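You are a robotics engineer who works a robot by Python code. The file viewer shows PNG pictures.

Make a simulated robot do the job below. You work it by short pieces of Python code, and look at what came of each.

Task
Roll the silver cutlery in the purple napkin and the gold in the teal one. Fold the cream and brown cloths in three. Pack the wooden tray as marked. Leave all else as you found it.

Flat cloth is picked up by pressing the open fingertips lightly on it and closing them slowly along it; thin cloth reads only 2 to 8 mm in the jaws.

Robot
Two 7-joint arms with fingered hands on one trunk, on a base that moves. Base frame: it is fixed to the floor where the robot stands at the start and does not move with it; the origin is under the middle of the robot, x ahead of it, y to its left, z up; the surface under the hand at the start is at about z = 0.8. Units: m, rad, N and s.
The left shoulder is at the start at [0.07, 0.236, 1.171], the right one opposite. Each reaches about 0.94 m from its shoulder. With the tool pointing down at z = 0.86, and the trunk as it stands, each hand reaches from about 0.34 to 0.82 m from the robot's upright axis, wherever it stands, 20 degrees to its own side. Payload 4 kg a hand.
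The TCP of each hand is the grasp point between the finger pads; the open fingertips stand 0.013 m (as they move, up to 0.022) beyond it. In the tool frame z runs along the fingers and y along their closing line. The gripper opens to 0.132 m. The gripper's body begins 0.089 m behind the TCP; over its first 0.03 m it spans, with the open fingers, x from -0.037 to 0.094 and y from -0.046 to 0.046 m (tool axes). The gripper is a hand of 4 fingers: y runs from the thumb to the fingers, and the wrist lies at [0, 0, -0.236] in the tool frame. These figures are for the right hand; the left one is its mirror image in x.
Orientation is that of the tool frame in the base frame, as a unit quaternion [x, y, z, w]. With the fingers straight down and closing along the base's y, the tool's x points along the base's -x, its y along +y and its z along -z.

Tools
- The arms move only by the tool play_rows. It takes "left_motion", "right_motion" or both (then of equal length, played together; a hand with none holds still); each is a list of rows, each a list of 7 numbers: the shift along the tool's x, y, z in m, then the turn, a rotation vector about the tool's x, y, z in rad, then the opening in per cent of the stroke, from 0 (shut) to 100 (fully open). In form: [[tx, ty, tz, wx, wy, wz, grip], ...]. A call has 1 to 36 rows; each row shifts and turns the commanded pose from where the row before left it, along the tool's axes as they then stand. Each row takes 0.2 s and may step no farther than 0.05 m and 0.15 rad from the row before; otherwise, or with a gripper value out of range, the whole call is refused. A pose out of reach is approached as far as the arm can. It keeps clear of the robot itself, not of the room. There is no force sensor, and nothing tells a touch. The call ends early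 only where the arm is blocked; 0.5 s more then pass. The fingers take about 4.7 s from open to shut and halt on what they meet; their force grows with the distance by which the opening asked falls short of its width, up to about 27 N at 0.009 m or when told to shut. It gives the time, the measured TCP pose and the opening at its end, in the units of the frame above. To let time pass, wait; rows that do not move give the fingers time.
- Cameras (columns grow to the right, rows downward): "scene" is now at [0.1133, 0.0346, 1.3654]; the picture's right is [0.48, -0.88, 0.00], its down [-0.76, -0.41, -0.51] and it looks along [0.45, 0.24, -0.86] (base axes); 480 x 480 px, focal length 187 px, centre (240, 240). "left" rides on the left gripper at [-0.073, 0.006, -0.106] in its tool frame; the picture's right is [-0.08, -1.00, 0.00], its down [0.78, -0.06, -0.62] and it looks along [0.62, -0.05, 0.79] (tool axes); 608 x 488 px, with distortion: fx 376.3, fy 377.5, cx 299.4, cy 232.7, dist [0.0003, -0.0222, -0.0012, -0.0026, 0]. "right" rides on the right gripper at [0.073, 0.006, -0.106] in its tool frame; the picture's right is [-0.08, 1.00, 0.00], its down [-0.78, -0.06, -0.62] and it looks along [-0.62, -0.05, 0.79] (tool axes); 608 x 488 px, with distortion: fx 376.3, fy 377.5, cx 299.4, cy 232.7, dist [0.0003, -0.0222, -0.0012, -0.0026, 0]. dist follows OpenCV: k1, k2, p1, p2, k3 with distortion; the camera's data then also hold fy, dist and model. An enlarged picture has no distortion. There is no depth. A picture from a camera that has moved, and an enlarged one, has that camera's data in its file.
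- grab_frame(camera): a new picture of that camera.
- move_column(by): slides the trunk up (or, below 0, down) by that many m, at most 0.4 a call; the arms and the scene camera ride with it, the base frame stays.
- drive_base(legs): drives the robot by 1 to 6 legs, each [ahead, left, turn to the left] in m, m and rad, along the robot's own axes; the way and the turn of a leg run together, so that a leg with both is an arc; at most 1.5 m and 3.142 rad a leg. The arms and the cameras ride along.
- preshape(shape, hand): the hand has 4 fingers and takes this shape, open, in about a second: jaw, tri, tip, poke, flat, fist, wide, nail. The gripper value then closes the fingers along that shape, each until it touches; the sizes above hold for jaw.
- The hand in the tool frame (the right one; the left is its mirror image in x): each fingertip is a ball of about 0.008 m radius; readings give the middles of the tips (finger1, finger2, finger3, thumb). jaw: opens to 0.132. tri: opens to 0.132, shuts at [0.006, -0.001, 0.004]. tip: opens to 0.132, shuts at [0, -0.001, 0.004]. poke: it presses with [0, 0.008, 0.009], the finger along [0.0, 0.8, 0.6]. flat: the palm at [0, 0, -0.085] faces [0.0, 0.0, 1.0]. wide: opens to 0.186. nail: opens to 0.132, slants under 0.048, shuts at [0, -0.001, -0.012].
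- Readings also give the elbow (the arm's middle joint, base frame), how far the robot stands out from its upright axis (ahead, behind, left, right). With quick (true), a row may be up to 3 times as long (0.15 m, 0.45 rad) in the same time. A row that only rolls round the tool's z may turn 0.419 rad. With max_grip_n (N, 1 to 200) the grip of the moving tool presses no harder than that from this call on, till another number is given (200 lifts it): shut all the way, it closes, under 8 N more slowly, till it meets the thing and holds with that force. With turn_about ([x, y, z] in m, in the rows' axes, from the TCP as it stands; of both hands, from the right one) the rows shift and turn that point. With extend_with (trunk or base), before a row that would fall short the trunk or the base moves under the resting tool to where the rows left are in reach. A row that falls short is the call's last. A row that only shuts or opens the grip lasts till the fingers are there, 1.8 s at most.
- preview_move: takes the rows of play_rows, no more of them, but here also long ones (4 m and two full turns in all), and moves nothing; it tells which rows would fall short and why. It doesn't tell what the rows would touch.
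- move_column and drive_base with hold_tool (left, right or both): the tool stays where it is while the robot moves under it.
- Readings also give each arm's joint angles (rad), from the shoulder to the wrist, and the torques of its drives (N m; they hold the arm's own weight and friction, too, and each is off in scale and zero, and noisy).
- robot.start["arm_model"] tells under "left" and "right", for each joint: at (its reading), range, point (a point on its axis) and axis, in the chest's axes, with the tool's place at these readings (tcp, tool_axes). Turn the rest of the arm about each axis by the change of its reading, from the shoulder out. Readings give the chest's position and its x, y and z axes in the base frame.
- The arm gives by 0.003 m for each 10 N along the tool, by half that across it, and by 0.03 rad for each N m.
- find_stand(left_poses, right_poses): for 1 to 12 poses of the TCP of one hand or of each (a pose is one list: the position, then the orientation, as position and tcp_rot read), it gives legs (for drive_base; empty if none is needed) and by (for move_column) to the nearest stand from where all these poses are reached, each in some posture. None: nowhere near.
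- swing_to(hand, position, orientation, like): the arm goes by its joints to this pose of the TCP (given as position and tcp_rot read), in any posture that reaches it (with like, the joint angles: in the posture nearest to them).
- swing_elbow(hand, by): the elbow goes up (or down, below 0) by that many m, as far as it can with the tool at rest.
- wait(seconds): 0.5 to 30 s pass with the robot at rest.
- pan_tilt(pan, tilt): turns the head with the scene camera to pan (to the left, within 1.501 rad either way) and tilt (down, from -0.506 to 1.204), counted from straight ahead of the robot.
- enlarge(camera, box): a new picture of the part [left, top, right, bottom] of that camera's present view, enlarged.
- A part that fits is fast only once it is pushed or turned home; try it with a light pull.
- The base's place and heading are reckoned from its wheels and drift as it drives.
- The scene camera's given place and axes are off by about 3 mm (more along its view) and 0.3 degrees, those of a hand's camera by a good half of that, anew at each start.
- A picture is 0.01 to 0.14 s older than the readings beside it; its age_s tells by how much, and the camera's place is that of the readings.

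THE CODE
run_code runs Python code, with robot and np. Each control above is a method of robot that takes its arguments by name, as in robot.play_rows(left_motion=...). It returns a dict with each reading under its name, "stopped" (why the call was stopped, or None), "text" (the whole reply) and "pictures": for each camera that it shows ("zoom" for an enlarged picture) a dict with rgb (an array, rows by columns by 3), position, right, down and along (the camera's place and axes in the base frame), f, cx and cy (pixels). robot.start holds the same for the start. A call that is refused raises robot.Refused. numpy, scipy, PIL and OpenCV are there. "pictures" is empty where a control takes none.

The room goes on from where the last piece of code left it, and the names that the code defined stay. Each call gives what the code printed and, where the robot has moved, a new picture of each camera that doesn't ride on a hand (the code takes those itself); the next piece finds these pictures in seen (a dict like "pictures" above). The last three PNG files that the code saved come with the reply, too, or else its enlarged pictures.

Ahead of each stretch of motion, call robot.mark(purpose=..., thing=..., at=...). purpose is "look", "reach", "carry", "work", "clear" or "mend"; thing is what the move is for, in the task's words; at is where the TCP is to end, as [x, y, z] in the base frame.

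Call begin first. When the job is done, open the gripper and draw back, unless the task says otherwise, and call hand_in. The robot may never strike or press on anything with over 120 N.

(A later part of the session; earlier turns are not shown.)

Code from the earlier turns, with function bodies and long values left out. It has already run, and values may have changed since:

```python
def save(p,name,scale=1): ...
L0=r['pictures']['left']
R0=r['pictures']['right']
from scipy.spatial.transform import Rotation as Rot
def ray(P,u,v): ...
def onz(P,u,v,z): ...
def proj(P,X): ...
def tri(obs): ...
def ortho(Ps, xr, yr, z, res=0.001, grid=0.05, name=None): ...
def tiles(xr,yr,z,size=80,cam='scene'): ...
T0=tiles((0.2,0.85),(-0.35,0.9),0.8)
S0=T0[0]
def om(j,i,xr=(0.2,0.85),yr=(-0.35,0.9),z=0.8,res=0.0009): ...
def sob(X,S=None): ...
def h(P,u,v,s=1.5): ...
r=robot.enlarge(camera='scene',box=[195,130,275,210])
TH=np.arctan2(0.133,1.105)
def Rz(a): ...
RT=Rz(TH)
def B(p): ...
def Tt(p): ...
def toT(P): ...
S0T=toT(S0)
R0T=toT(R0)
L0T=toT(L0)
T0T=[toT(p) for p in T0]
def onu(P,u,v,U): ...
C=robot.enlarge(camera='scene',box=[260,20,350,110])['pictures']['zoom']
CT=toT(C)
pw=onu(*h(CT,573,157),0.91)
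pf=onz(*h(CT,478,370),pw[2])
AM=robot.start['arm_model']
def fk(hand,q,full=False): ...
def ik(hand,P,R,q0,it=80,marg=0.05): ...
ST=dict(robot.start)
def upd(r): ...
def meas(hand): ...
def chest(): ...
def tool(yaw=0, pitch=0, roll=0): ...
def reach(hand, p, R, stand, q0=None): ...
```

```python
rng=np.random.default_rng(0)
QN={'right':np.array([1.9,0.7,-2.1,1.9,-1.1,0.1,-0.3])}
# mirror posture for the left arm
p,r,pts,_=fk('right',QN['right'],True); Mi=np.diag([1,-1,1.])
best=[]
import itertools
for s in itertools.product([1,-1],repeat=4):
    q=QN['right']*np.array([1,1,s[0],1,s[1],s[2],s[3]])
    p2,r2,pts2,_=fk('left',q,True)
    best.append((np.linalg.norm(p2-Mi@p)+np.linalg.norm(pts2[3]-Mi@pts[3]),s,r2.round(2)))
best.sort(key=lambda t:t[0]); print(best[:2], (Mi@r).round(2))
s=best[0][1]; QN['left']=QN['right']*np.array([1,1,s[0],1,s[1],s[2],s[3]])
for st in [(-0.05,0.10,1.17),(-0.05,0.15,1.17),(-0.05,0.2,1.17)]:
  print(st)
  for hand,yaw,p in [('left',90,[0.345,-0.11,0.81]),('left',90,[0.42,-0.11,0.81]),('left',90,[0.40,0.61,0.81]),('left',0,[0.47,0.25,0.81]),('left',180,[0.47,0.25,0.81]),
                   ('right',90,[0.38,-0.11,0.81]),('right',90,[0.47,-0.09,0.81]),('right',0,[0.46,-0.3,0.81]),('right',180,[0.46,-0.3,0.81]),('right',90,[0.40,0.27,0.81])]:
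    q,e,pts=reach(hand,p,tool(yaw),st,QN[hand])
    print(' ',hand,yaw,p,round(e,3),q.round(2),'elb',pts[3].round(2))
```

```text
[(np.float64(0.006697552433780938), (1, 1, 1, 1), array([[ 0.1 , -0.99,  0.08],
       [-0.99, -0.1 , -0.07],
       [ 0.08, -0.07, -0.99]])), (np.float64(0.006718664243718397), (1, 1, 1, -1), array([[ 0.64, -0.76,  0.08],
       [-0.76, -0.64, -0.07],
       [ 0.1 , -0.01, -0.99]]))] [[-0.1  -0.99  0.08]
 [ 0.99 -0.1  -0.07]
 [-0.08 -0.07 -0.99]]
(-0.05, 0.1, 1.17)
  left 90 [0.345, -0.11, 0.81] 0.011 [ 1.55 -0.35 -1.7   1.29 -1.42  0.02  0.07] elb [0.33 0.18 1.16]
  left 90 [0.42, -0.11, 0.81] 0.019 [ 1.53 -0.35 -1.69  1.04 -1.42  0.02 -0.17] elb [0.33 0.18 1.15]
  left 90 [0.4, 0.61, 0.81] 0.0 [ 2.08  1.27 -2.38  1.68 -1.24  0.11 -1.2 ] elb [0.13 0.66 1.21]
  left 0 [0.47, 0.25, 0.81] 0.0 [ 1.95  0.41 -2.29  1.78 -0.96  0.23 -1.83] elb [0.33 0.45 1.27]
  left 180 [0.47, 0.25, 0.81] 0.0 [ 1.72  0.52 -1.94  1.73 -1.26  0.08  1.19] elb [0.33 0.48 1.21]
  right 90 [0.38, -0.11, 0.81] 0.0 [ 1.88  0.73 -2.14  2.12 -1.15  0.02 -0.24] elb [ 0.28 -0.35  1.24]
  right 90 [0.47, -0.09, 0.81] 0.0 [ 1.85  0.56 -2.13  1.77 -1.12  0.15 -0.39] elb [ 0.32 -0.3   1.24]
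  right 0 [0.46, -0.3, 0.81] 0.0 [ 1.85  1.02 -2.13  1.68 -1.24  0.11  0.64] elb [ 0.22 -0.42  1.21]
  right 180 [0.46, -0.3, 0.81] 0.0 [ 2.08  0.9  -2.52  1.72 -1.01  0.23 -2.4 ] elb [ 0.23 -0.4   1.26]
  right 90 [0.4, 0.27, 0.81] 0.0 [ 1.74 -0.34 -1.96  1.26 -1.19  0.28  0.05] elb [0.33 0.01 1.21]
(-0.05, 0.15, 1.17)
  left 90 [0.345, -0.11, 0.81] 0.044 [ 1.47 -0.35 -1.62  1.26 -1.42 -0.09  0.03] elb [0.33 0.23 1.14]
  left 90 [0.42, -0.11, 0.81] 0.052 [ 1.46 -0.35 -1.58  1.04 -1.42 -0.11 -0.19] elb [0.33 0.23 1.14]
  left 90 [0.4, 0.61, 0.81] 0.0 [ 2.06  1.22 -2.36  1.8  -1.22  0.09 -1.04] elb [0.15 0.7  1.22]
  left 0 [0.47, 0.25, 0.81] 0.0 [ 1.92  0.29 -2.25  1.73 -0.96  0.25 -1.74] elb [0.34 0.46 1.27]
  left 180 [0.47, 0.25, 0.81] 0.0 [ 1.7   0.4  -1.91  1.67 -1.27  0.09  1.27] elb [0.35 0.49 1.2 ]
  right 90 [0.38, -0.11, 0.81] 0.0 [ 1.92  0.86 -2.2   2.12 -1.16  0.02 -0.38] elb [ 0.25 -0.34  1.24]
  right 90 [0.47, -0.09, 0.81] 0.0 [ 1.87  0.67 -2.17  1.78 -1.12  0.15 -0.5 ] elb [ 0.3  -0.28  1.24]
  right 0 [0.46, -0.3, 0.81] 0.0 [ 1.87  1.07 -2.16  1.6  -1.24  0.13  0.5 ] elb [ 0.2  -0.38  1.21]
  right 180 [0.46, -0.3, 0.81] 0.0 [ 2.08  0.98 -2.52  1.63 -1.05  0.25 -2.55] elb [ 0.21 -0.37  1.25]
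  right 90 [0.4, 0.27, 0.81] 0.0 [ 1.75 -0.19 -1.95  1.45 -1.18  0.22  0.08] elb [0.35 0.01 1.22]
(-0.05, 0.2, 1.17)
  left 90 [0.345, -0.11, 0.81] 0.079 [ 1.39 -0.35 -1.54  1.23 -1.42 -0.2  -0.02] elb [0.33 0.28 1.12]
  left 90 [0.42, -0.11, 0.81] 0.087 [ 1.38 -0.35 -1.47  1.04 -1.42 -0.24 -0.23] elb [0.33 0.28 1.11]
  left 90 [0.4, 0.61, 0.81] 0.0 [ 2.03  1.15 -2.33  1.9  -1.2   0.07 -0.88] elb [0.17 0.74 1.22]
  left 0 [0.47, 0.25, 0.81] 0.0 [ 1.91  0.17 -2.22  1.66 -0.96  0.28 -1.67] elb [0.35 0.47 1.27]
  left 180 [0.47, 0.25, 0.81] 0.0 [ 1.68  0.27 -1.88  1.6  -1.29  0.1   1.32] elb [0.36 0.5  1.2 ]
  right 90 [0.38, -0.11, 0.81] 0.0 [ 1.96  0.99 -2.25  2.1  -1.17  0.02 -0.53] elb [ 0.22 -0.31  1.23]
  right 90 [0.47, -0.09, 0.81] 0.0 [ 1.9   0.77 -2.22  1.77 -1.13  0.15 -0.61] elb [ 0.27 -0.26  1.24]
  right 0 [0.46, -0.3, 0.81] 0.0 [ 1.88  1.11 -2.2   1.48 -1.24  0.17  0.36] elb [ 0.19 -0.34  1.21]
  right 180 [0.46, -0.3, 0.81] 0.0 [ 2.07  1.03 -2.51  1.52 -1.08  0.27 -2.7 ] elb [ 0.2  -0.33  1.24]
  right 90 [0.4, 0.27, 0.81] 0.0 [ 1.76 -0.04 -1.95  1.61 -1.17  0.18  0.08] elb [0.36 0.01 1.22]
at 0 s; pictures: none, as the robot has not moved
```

```python
from scipy.interpolate import PchipInterpolator
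from scipy.spatial.transform import Slerp
CMD={}; GR={'left':100.,'right':100.}
def sync(hands=('left','right')):
    for hd in hands: CMD[hd]=meas(hd)
sync()
def pct(w): return float(np.clip(w/0.132*100,0,100))
def W(p=None,R=None,g=None,n=None,step=0.04): return dict(p=p,R=R,g=g,n=n,step=step)
def path(hand,wps,lin=False,stretch=1.0):
    p0,R0=CMD[hand]; Ps=[np.array(p0)];Rs=[R0];Gs=[GR[hand]];Ns=[0]
    for w in wps:
        p=Ps[-1] if w['p'] is None else np.array(w['p'],float); R=Rs[-1] if w['R'] is None else w['R']; g=Gs[-1] if w['g'] is None else w['g']
        d=np.linalg.norm(p-Ps[-1]); a=Rot.from_matrix(Rs[-1].T@R).magnitude()
        n=w['n'] or max(1,int(np.ceil(max(d/w['step'],a/0.12))))
        Ps.append(p);Rs.append(R);Gs.append(g);Ns.append(Ns[-1]+n)
    Ps=np.array(Ps);Ns=np.array(Ns,float);N=int(round(Ns[-1]*stretch)); t=np.linspace(0,Ns[-1],N+1)
    if lin or len(Ns)==2: P=np.stack([np.interp(t,Ns,Ps[:,k]) for k in range(3)],1)
    else: P=PchipInterpolator(Ns,Ps)(t)
    RR=Slerp(Ns,Rot.from_matrix(np.array(Rs)))(t).as_matrix(); G=np.interp(t,Ns,Gs)
    return P,RR,G
def torows(P,RR,G):
    rows=[]
    for i in range(1,len(P)):
        rows.append([float(x) for x in np.r_[RR[i-1].T@(P[i]-P[i-1]),Rot.from_matrix(RR[i-1].T@RR[i]).as_rotvec(),np.clip(G[i],0,100)]])
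    return rows
def okrows(rows,k=1): 
    a=np.array(rows); return np.linalg.norm(a[:,:3],axis=1).max()<=0.0495*k and np.linalg.norm(a[:,3:6],axis=1).max()<=0.149*k
def build(left=None,right=None,lin=False,quick=False):
    s=1.0
    while True:
        out={}
        for hd,w in(('left',left),('right',right)):
            if w: out[hd]=path(hd,w,lin,s)
        rows={hd:torows(*v) for hd,v in out.items()}
        if all(okrows(r,3 if quick else 1) for r in rows.values()): break
        s*=1.05
    n=max(len(r) for r in rows.values())
    for hd in rows: rows[hd]+= [[0,0,0,0,0,0,rows[hd][-1][6]]]*(n-len(rows[hd]))
    return out,rows,n
def prev(left=None,right=None,lin=False):
    out,rows,n=build(left,right,lin)
    k=int(np.ceil(n/36)); kw={}
    for hd,(P,RR,G) in out.items():
        idx=[min(i,len(P)-1) for i in list(range(0,n,k))+[n]]
        kw[hd+'_motion']=torows(P[idx],RR[idx],G[idx])
    r=robot.preview_move(**kw); print('preview',n,'rows:',r['text'][:700]); return r
def status(hands=('left','right')):
    for hd in hands:
        p,R=meas(hd); c,Rc=CMD[hd]
        print(hd,'p',p.round(4),'err mm',((p-c)*1000).round(1),'rot',np.degrees(Rot.from_matrix(R@Rc.T).as_rotvec()).round(1),'w',ST[hd+'_grip_width'],'q',np.round(ST[hd+'_joint angles'],2),'elb',Tt(ST[hd+'_elbow']).round(2))
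def go(left=None,right=None,lin=False,quiet=False,**kw):
    out,rows,n=build(left,right,lin,kw.get('quick',False))
    for a in range(0,n,36):
        r=upd(robot.play_rows(**{hd+'_motion':rows[hd][a:a+36] for hd in rows},**kw))
        if r.get('stopped'):
            for hd in out: GR[hd]=rows[hd][min(a+35,n-1)][6]
            sync(list(out)); status(list(out)); raise RuntimeError('stopped')
    for hd,(P,RR,G) in out.items(): CMD[hd]=(P[-1],RR[-1]); GR[hd]=G[-1]
    if not quiet: status(list(out))
    return r
def mark(purpose,thing,at): robot.mark(purpose=purpose,thing=thing,at=[float(x) for x in B(at)])
def cam(c,name=None,scale=1.5):
    P=toT(robot.grab_frame(camera=c)['pictures'][c])
    if name: save(P,name,scale)
    return P
def tips(hand):
    p,R=meas(hand); return np.array(ST[hand+'_fingertips'])@R.T+p
def tilesT(ur,vr,z=0.8,size=80):
    S=cam('scene')
    X,Y=np.meshgrid(np.linspace(*ur,40),np.linspace(*vr,40)); u,v=proj(S,np.stack([X,Y,np.full_like(X,z)],-1))
    m=(u>=0)&(v>=0)&(u<480)&(v<480); u=u[m]; v=v[m]
    st=size-4; u0=max(0,int(u.min())-2); v0=max(0,int(v.min())-2)
    Ps=[S]
    for a,b in sorted(set(zip(((u-u0)//st).astype(int),((v-v0)//st).astype(int)))):
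        l=int(min(u0+a*st,480-size)); t=int(min(v0+b*st,480-size))
        Ps.append(toT(robot.enlarge(camera='scene',box=[l,t,l+size,t+size])['pictures']['zoom']))
    return Ps
def top(ur,vr,z=0.8,res=0.0006,name='a.png',grid=0.05):
    Ps=tilesT(ur,vr,z); ortho(Ps,ur,vr,z,res,grid,name); return Ps
def zoomat(X,size=80,name=None,scale=2,c='scene'):
    S=cam(c); u,v=proj(S,np.array(X,float)); H,Wd=S['rgb'].shape[:2]
    l=int(np.clip(u-size/2,0,Wd-size)); t=int(np.clip(v-size/2,0,H-size))
    Z=toT(robot.enlarge(camera=c,box=[l,t,l+size,t+size])['pictures']['zoom'])
    if name: save(Z,name,scale)
    return Z
o2=lambda j,i: np.array([0.6-i*0.0004,0.1-j*0.0004,0.812])
print('gold spoon neck',tri([sob(o2(463,297),S0T),h(R0T,372,105)]))
print('gold spoon bowl left/right',tri([sob(o2(303,303),S0T),h(R0T,511,80)]))
print('gold spoon end',tri([sob(o2(771,318),S0T),h(R0T,135,149)]))
print('silver spoon neck',tri([sob(o2(625,414),S0T),h(R0T,203,24)]))
ortho(T0T,(0.38,0.58),(0.17,0.33),0.808,res=0.00025,name='a.png',grid=0.02);
ortho(L0T,(0.38,0.58),(0.17,0.33),0.808,res=0.00025,name='b.png',grid=0.02);
prev(left=[W([0.47,0.25,0.88],tool(0),20),W([0.47,0.25,0.81])])
prev(left=[W([0.47,0.25,0.88],tool(0),20),W([0.47,0.25,0.81]),W([0.47,0.25,0.88]),W([0.4,0.61,0.88],tool(90)),W([0.4,0.61,0.81]),W([0.4,0.61,0.9])]);
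```

```text
gold spoon neck (array([ 0.47065524, -0.08344286,  0.82814008]), [0.0013245570219654673, 0.0013245570219654961])
gold spoon bowl left/right (array([ 0.47502495, -0.02155109,  0.81725181]), [0.0008144622000978146, 0.0008144622000977804])
gold spoon end (array([ 0.47128874, -0.20742165,  0.81419403]), [6.529480022239909e-05, 6.529480022236265e-05])
silver spoon neck (array([ 0.42698116, -0.14588096,  0.82470196]), [0.00018556186982772368, 0.00018556186982767212])
preview 6 rows: every row is in reach
left fingertips at the last pose, as now bent (base frame): [[0.45, 0.38, 0.806], [0.427, 0.377, 0.806], [0.404, 0.374, 0.806], [0.445, 0.228, 0.807]]
preview 31 rows: every row is in reach
left fingertips at the last pose, as now bent (base frame): [[0.247, 0.666, 0.896], [0.25, 0.644, 0.896], [0.253, 0.621, 0.896], [0.399, 0.661, 0.898]]
at 0 s; pictures: scene, a.png, b.png
```

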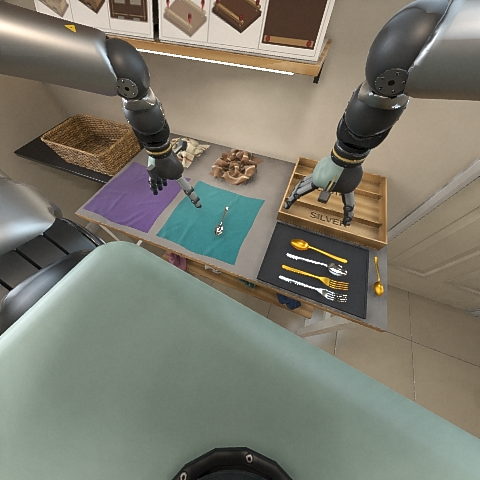

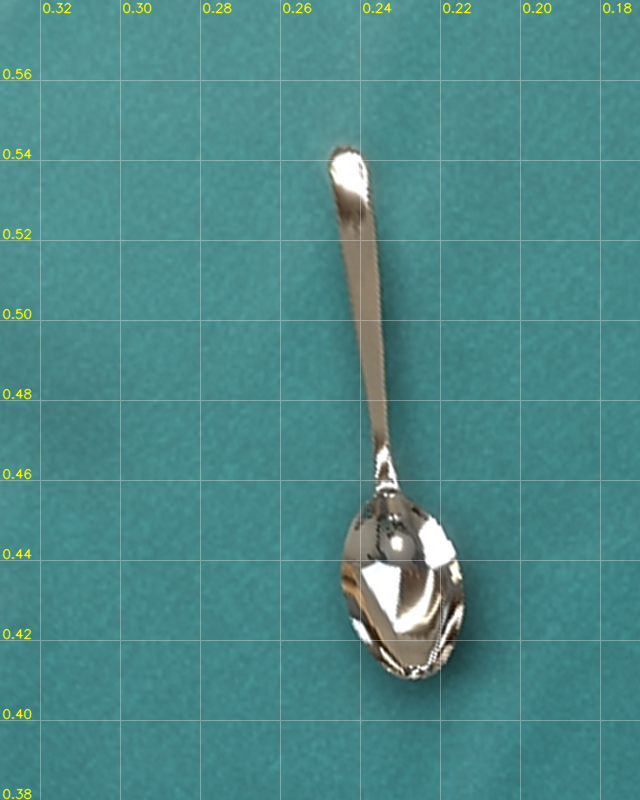

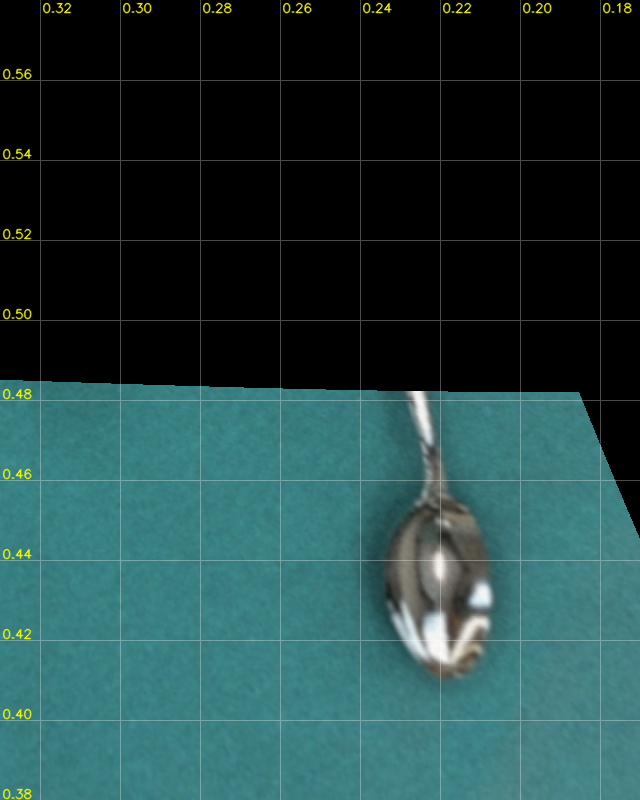

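```python
mark('reach','silver teaspoon',[0.48,0.232,0.816])
go(left=[W([0.478,0.232,0.865],tool(7),pct(0.06),n=10)])
L1=cam('left','a.png'); print(ST['left_fingertips'], chest())
ortho(L1,(0.38,0.58),(0.15,0.31),0.81,res=0.00025,name='b.png',grid=0.02);
zoomat([0.478,0.232,0.87],90,'c.png');
```

```text
left p [0.4764 0.2318 0.8662] err mm [-1.6 -0.2  1.2] rot [ 0.1  0.  -0.3] w 0.0598 q [-0.8   2.38  0.56  2.15 -0.95  0.22 -1.72] elb [0.33 0.43 1.33]
[[-0.023, 0.0389, 0.0054], [-0.0005, 0.0386, 0.005], [0.023, 0.0379, 0.005], [-0.0004, -0.0375, 0.0031]] (array([4.13863635e-03, 9.11969931e-04, 1.16990000e+00]), array([[ 9.92834260e-01,  1.19499508e-01,  3.51903589e-03],
       [-1.19499508e-01,  9.92834260e-01,  7.85102784e-04],
       [-3.40000000e-03, -1.20000000e-03,  1.00000000e+00]]))
at 3 s; pictures: scene, a.png, b.png, c.png
```

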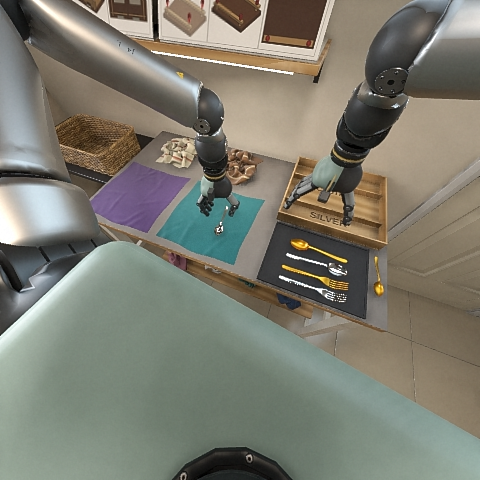

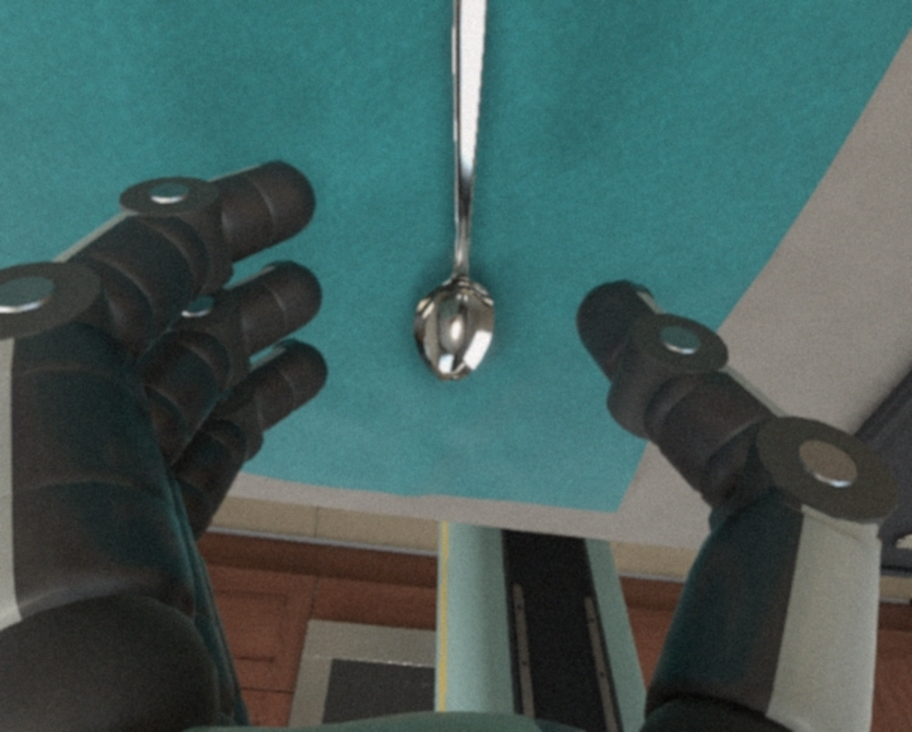

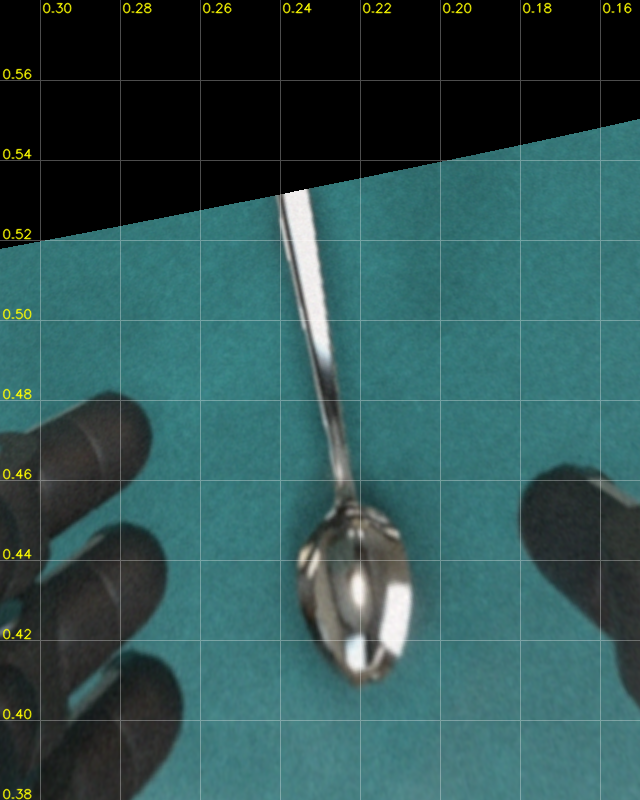

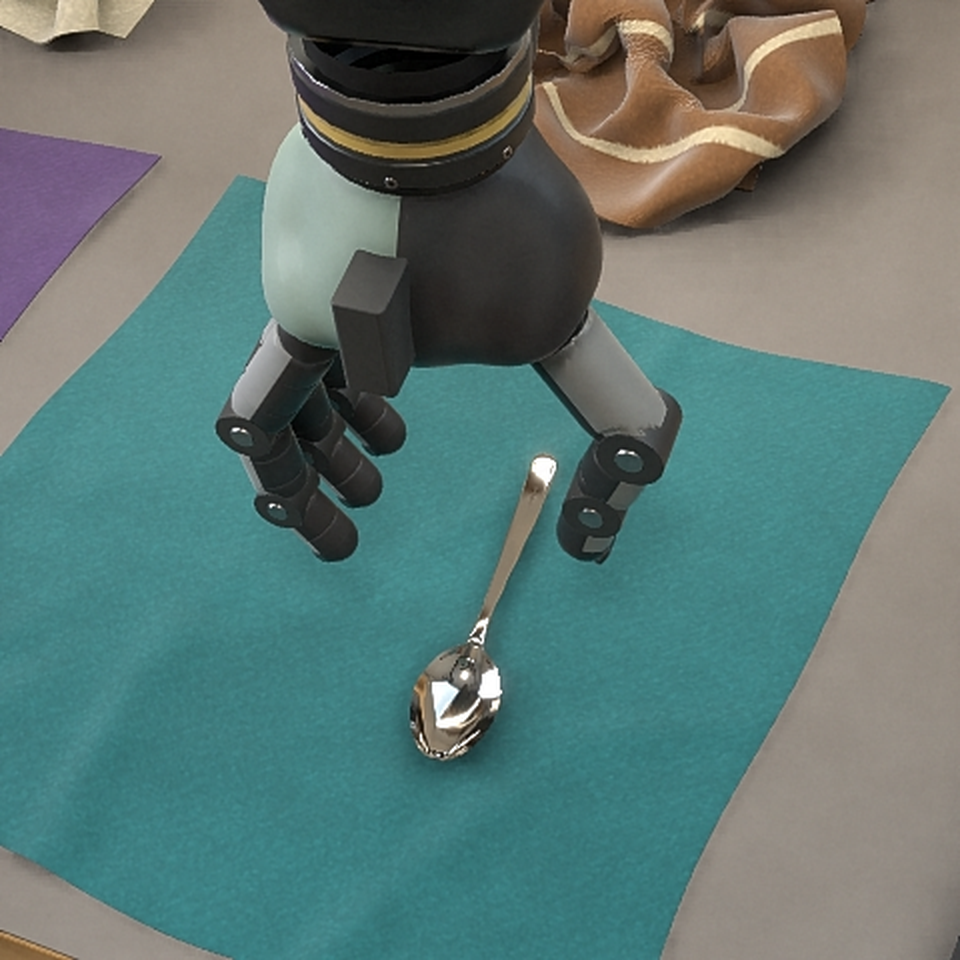

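```python
print('neck',tri([h(L0T,797,82),h(L1,461,277)]))
print('tip',tri([h(L0T,765,193),h(L1,453,379)]))
# handle line: intersect L0 ray with the vertical plane of the handle seen in L1
a=onz(*h(L1,461,250),0.812); b=onz(*h(L1,470,10),0.807); print(a,b,np.degrees(np.arctan2(b[1]-a[1],b[0]-a[0])))
n=np.cross(a-L1['position'],b-L1['position'])
for px in [(798,60),(800,30),(801,3)]:
    o,d=ray(*h(L0T,*px)); print((o+d*((a-o)@n)/(d@n)).round(4))
print('teal corner',onz(*h(L1,615,513),0.801), onz(*h(L0T,324,343),0.801))
status(); print(ST['time'])
```

```text
neck (array([0.45676474, 0.22349863, 0.81477481]), [0.0003719897986715163, 0.0003719897986713465])
tip (array([0.40923733, 0.21737392, 0.80762986]), [0.001382842025460364, 0.001382842025460304])
[0.46520921 0.22537709 0.812     ] [0.52974133 0.23640344 0.807     ] 9.696270746011148
[0.464  0.2253 0.8149]
[0.4737 0.2269 0.8136]
[0.4819 0.2283 0.812 ]
teal corner [0.33081327 0.11773976 0.801     ] [0.33360431 0.42389557 0.801     ]
left p [0.4764 0.2318 0.8662] err mm [-1.6 -0.2  1.2] rot [ 0.1  0.  -0.3] w 0.0598 q [-0.8   2.38  0.56  2.15 -0.95  0.22 -1.72] elb [0.33 0.43 1.33]
right p [ 0.4816 -0.0518  0.9859] err mm [-0.  -0.1 -0.2] rot [0. 0. 0.] w 0.1319 q [ 2.14  0.15 -1.89  1.72 -1.27  0.52  1.55] elb [ 0.33 -0.3   1.35]
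3.2
at 3 s; pictures: none, as the robot has not moved
```

```python
mark('reach','silver teaspoon',[0.481,0.2285,0.8155])
go(left=[W([0.481,0.2285,0.83],tool(9.5),pct(0.036),n=4),W([0.481,0.2285,0.815],None,pct(0.022),n=3)])
print(tips('left').round(4))
go(left=[W(g=0,n=1)],max_grip_n=8)
print(tips('left').round(4))
cam('left','a.png');
zoomat([0.478,0.232,0.82],60,'b.png');
```

```text
left p [0.4804 0.2282 0.8162] err mm [-0.6 -0.3  1.2] rot [ 0.2 -0.1 -0.3] w 0.0248 q [-0.94  2.41  0.55  2.1  -0.87  0.13 -1.68] elb [0.36 0.41 1.31]
[[0.5002 0.2514 0.8115]
 [0.4764 0.2484 0.8114]
 [0.4555 0.2438 0.8107]
 [0.4841 0.2077 0.8133]]
left p [0.4806 0.227  0.8173] err mm [-0.4 -1.5  2.3] rot [ 0.1 -0.1 -0.4] w 0.0035 q [-0.94  2.41  0.55  2.1  -0.87  0.13 -1.68] elb [0.36 0.41 1.31]
[[0.5016 0.2407 0.8108]
 [0.4788 0.2374 0.8112]
 [0.4566 0.2337 0.8115]
 [0.483  0.2145 0.8137]]
at 6 s; pictures: scene, a.png, b.png
```

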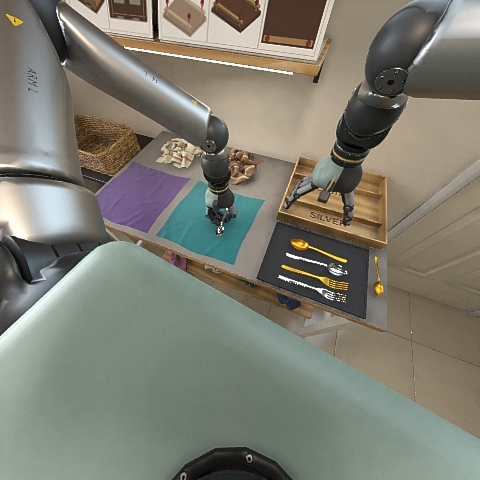

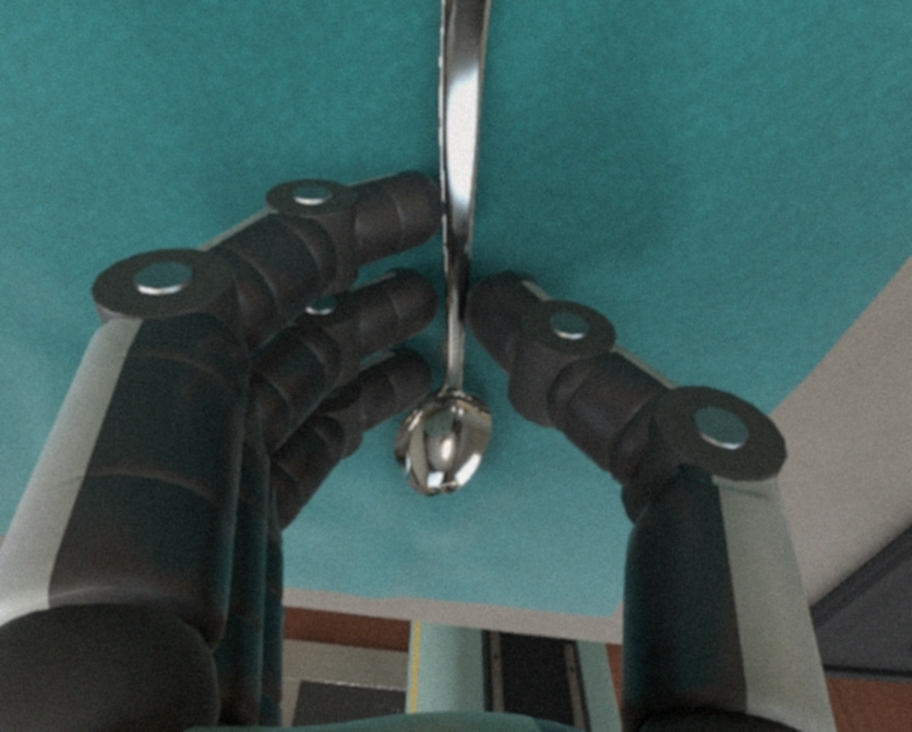

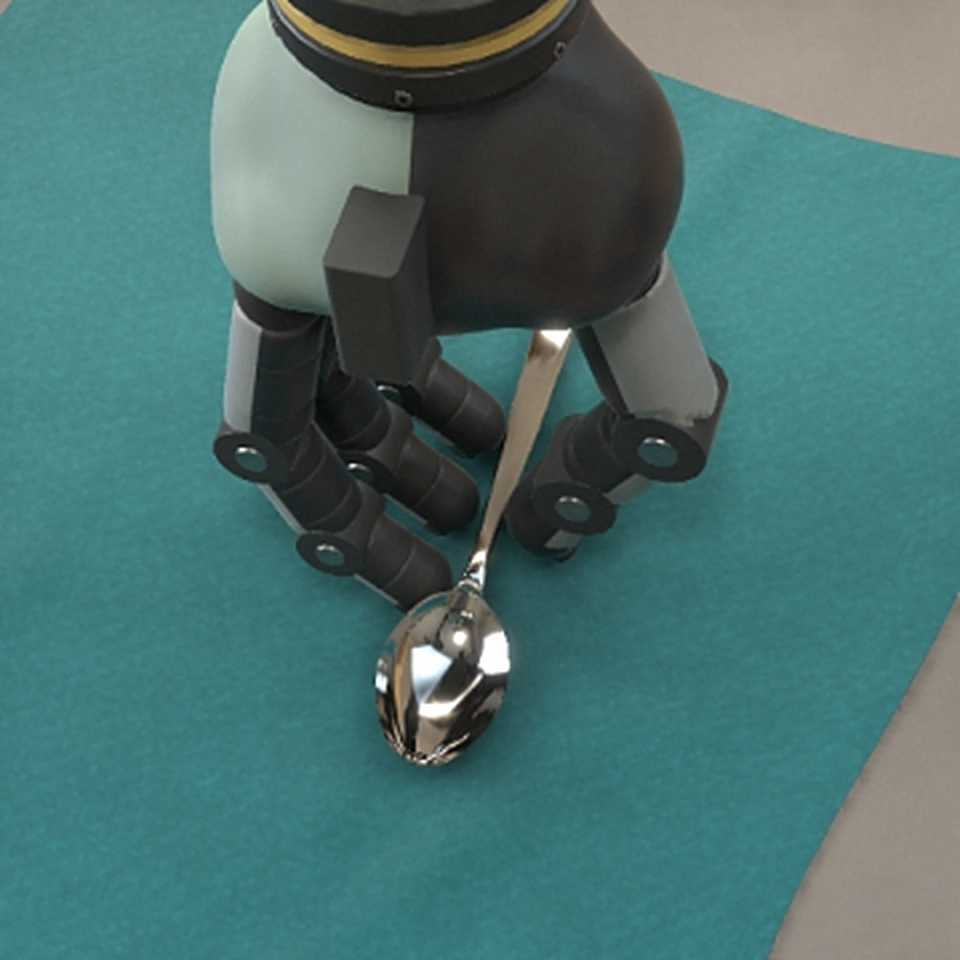

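```python
mark('carry','silver teaspoon',[0.418,0.625,0.817])
go(left=[W([0.481,0.2285,0.825],n=2),W([0.478,0.235,0.86],n=3)])
print(tips('left').round(4))
cam('left','a.png');
zoomat([0.478,0.232,0.84],70,'b.png');
top((0.28,0.92),(0.40,0.82),0.8,name='c.png');
```

```text
left p [0.4768 0.2349 0.8612] err mm [-1.2 -0.1  1.2] rot [ 0.2 -0.1 -0.3] w 0.0 q [-0.8   2.38  0.55  2.15 -0.93  0.22 -1.68] elb [0.33 0.43 1.33]
[[0.4994 0.2407 0.8584]
 [0.4755 0.2424 0.8558]
 [0.4534 0.2318 0.8584]
 [0.4772 0.2299 0.8591]]
at 7 s; pictures: scene, a.png, b.png, c.png
```

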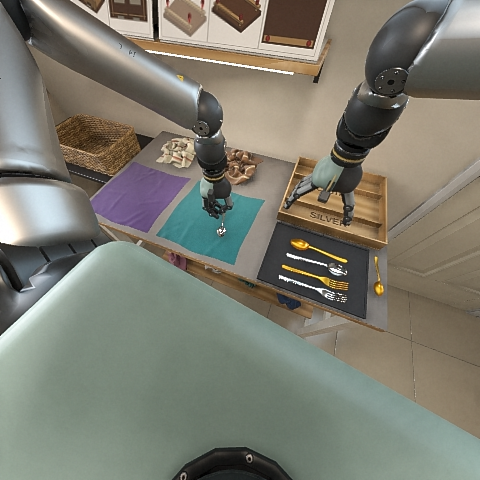

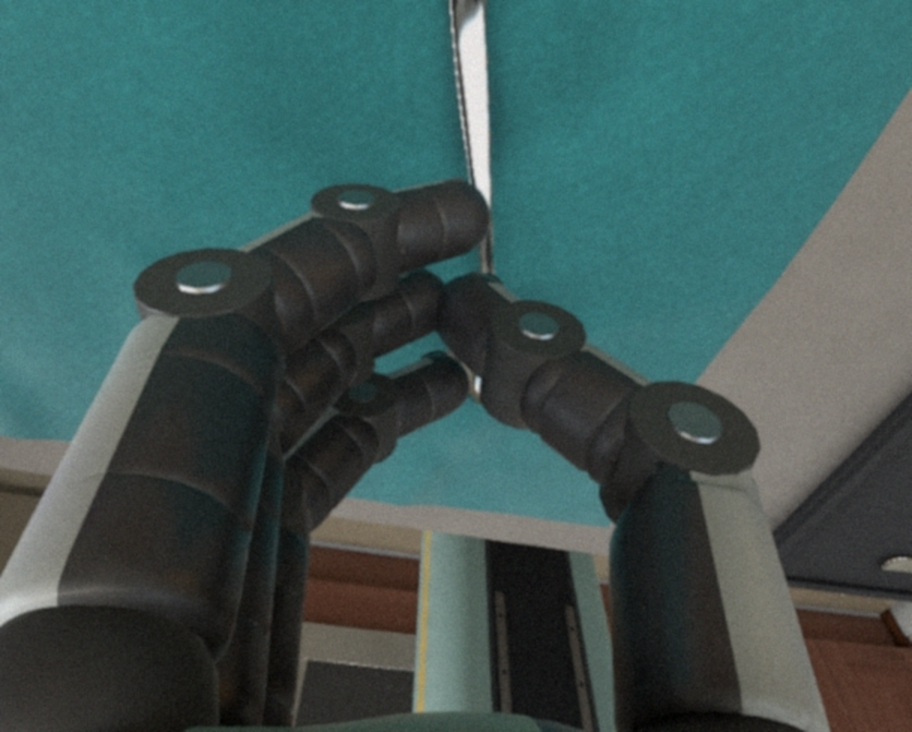

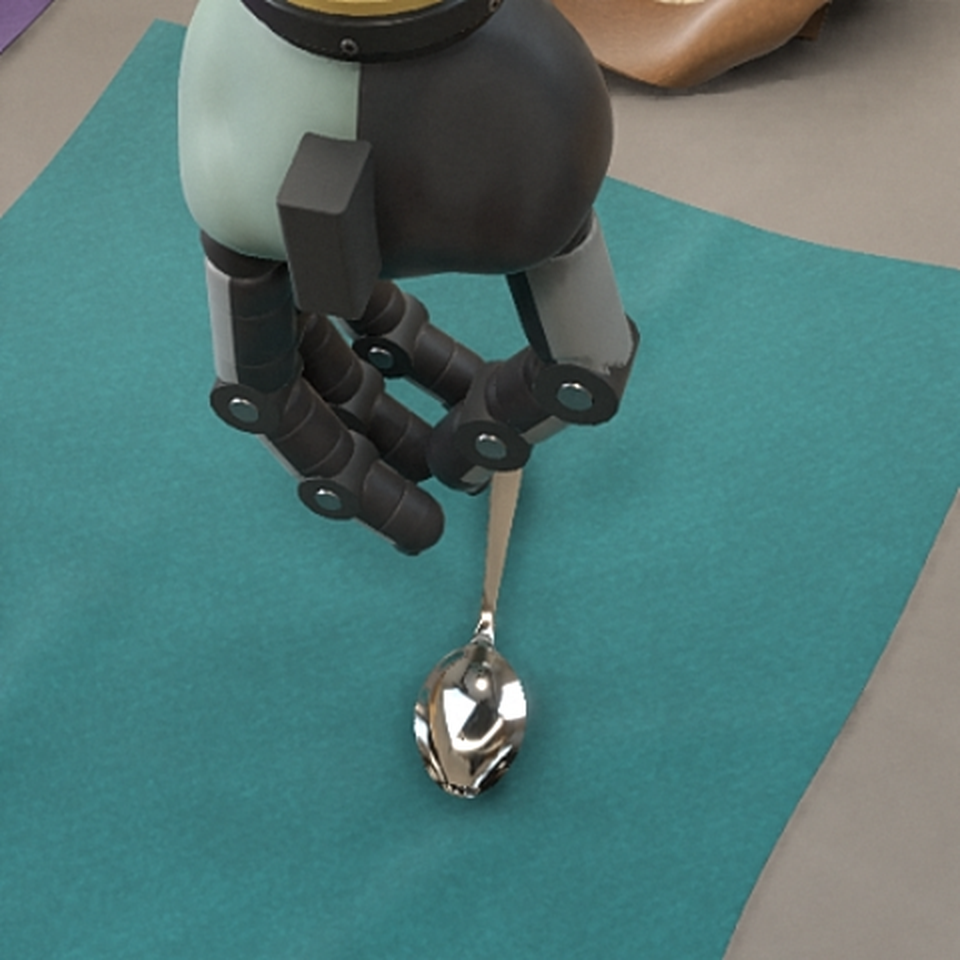

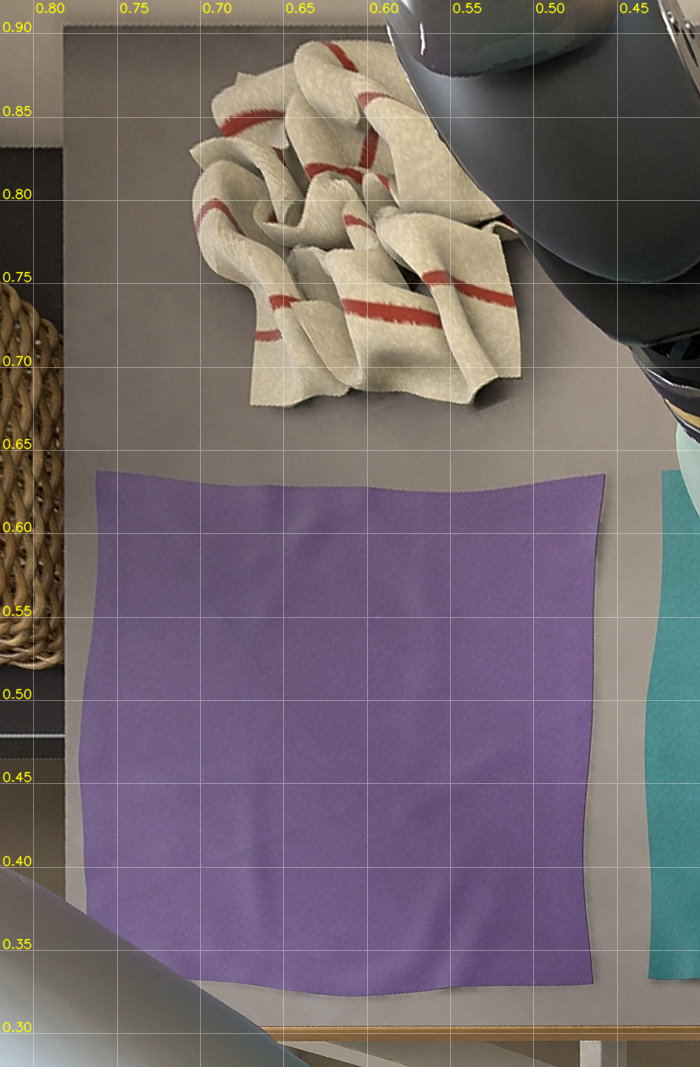

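```python
mark('mend','silver teaspoon',[0.47,0.224,0.81])
upd(robot.preshape(shape='nail',hand='left')); GR['left']=100.
print(ST['left_fingertips'],ST['left_grip_width'])
L2=cam('left','a.png')
ortho(L2,(0.38,0.58),(0.15,0.31),0.8135,res=0.00025,name='b.png',grid=0.02);
```

```text
[[-0.0232, 0.0989, -0.0096], [0.0005, 0.0697, 0.0069], [0.0233, 0.099, -0.0092], [-0.0009, -0.0676, 0.0069]] 0.1319
at 8 s; pictures: scene, a.png, b.png
```

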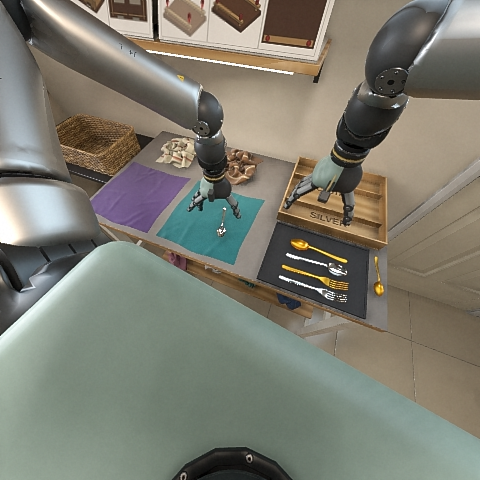

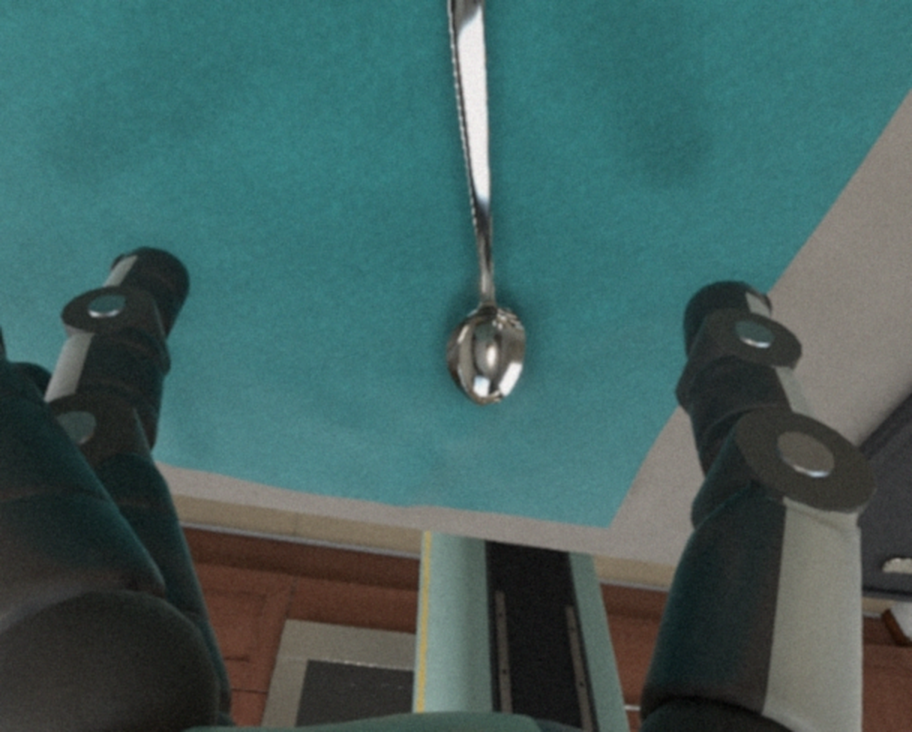

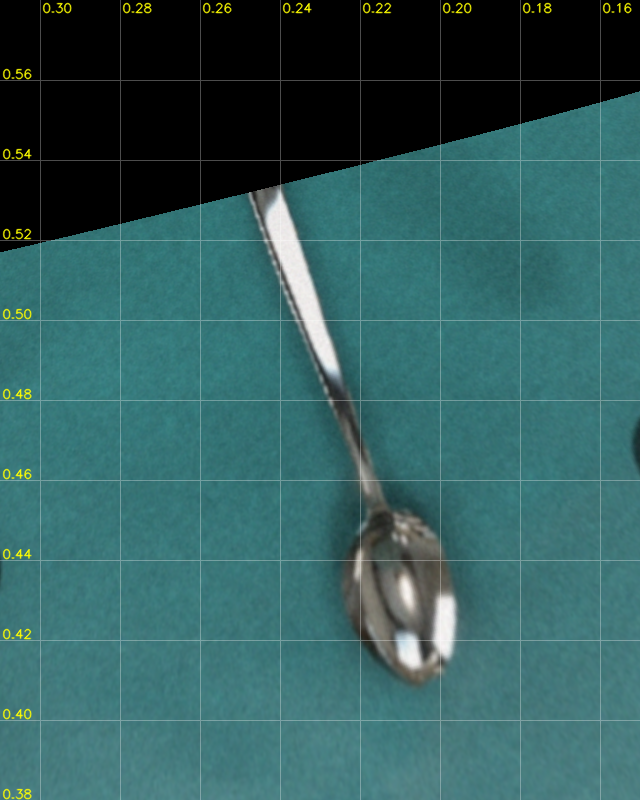

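```python
mark('reach','silver teaspoon',[0.47,0.2215,0.805])
go(left=[W([0.471,0.2220,0.835],tool(19.5),pct(0.018),n=20)],max_grip_n=200)
print(ST['left_fingertips'],ST['left_grip_width']); print(tips('left').round(4))
L3=cam('left','a.png')
zoomat([0.47,0.222,0.825],50,'b.png');
```

```text
left p [0.47   0.2213 0.8366] err mm [-1.  -0.7  1.6] rot [-0.1  0.1 -0.3] w 0.0214 q [-0.9   2.39  0.58  2.15 -0.92  0.15 -1.48] elb [0.35 0.42 1.32]
[[-0.0241, 0.1, -0.0099], [-0.0003, 0.0171, -0.0111], [0.0231, 0.0997, -0.0108], [0.0002, -0.0211, -0.0125]] 0.0214
[[0.46   0.3237 0.8463]
 [0.4647 0.2376 0.8477]
 [0.4155 0.3079 0.8473]
 [0.4768 0.2013 0.8491]]
at 13 s; pictures: scene, a.png, b.png
```

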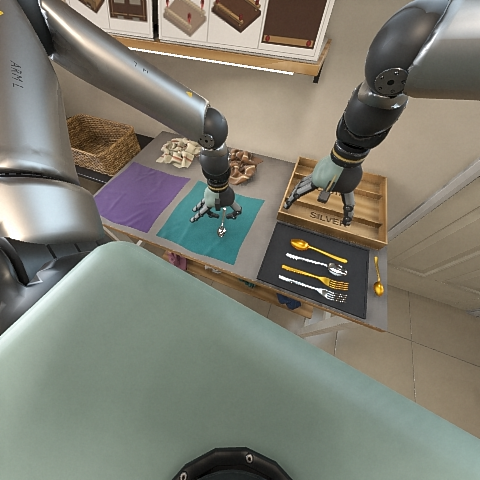

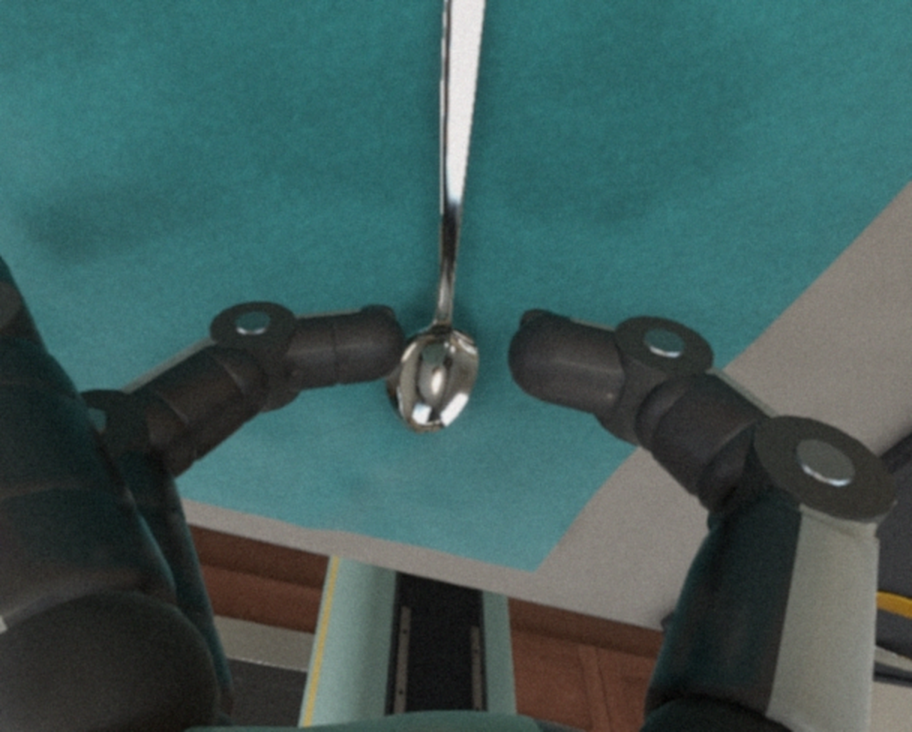

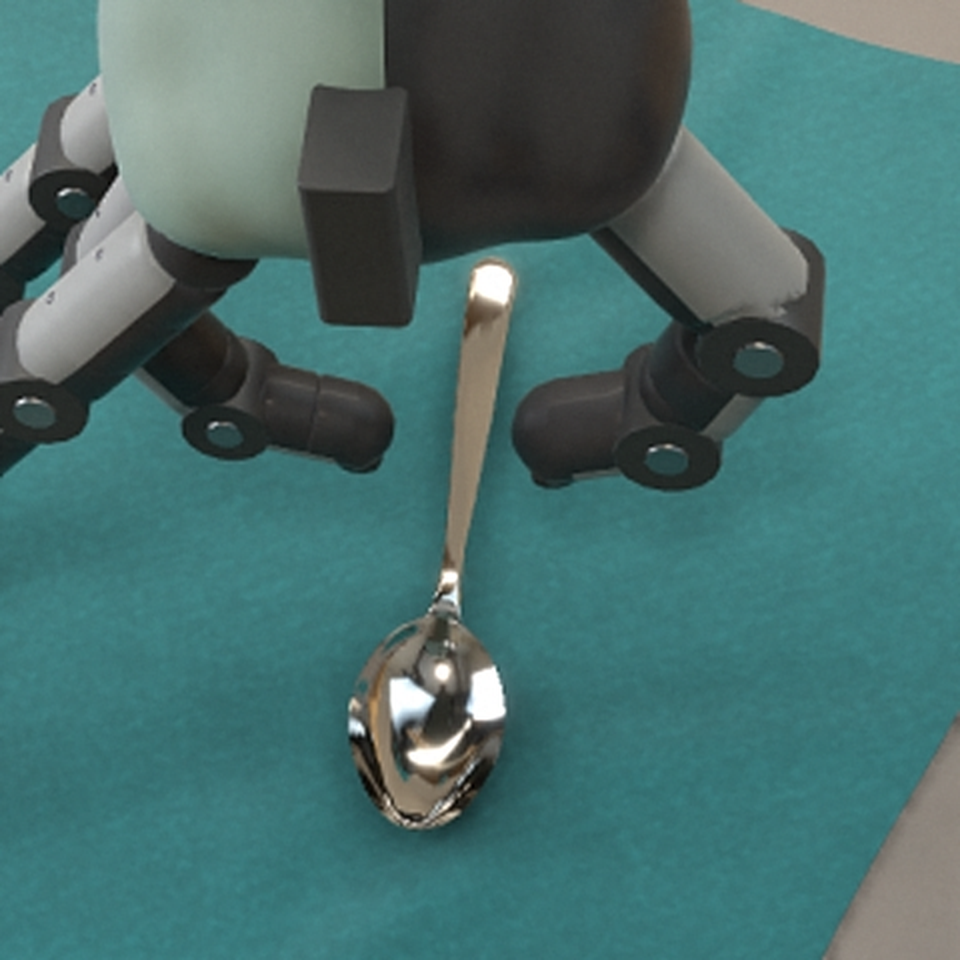

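```python
Z=zoomat([0.47,0.222,0.825],50)
for nm,a,b in [('neck',(446,614),(443,326)),('bowl tip',(420,828),(427,432)),('finger',(355,420),(367,344)),('thumb',(555,426),(548,355))]:
    print(nm,tri([h(Z,*a,2),h(L3,*b)]))
tp=tips('left'); print(tp)
for X in tp[[1,3]]: print(np.array(proj(L3,X))*1.5,np.array(proj(Z,X))*2)
print(tri([h(L2,487,305),h(L3,443,326)]), tri([h(L2,487,305),h(Z,446,614,2)]))
ZL=toT(robot.enlarge(camera='left',box=[200,130,400,330])['pictures']['zoom']); save(ZL,'a.png',1.5); print(ZL['rgb'].shape)
```

```text
neck (array([0.45055612, 0.21828891, 0.8150016 ]), [0.00371630476645161, 0.0037163047664515985])
bowl tip (array([0.40719148, 0.20469459, 0.81241599]), [0.002959583157738746, 0.002959583157738789])
finger (array([0.46238039, 0.23977598, 0.84833594]), [0.0027841339999567253, 0.0027841339999567184])
thumb (array([0.47531586, 0.20463619, 0.84970974]), [0.003997562094886758, 0.003997562094886695])
[[0.45999188 0.32371268 0.84629222]
 [0.4647086  0.2375957  0.8476736 ]
 [0.41550439 0.3079464  0.84730593]
 [0.47677116 0.20134908 0.84913206]]
[367.14615491 337.96009283] [386.47452277 417.18829815]
[545.28471112 354.61141568] [596.01385953 421.9889164 ]
(array([0.46487256, 0.22029672, 0.83387149]), [9.08530495798635e-06, 9.085304957958954e-06]) (array([0.45090056, 0.21879604, 0.81412144]), [0.0034684146263165745, 0.003468414626316665])
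(486, 608, 3)
at 13 s; pictures: a.png
```

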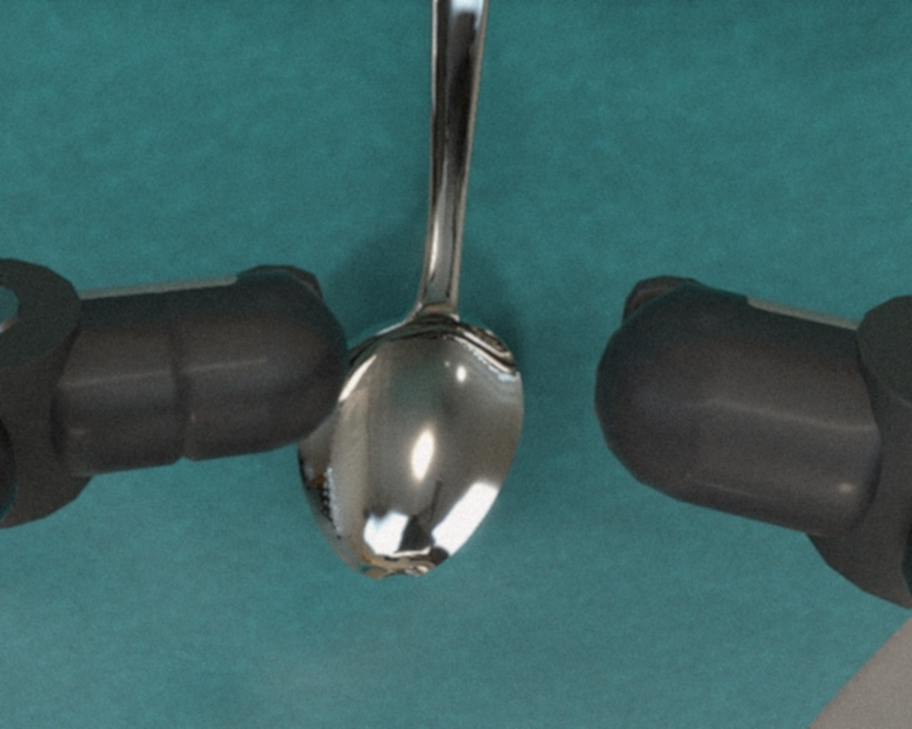

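```python
hp=onz(*h(L3,451,205),0.8137); print(hp)
err=meas('left')[0]-CMD['left'][0]
R=tool(19.5)
tg=hp-R@np.array([0,-0.0012,-0.012])-np.array([0,0,0.0008])-err; print(tg)
go(left=[W(tg+[0,0,0.012],n=3),W(tg,n=3)])
print(tips('left').round(4))
go(left=[W(g=0,n=1)],max_grip_n=5)
print(tips('left').round(4))
ZL=toT(robot.enlarge(camera='left',box=[200,110,400,310])['pictures']['zoom']); save(ZL,'a.png',1.2)
zoomat([0.47,0.222,0.815],50,'b.png');
```

```text
[0.4855117  0.22710665 0.8137    ]
[0.48609557 0.22891853 0.7993    ]
left p [0.4851 0.2281 0.8007] err mm [-1.  -0.9  1.4] rot [-0.1  0.1 -0.3] w 0.0174 q [-0.99  2.41  0.56  2.07 -0.85  0.11 -1.53] elb [0.36 0.41 1.3 ]
[[0.4751 0.3305 0.8104]
 [0.4798 0.2443 0.8118]
 [0.4296 0.3166 0.812 ]
 [0.4907 0.2106 0.8128]]
left p [0.4852 0.2292 0.8018] err mm [-0.9  0.2  2.5] rot [ 0.2  0.  -0.3] w 0.0025 q [-0.99  2.42  0.56  2.07 -0.86  0.11 -1.52] elb [0.36 0.41 1.3 ]
[[0.4754 0.3268 0.8091]
 [0.4819 0.2367 0.8126]
 [0.4316 0.3133 0.8087]
 [0.4895 0.2179 0.8149]]
at 16 s; pictures: scene, a.png, b.png
```

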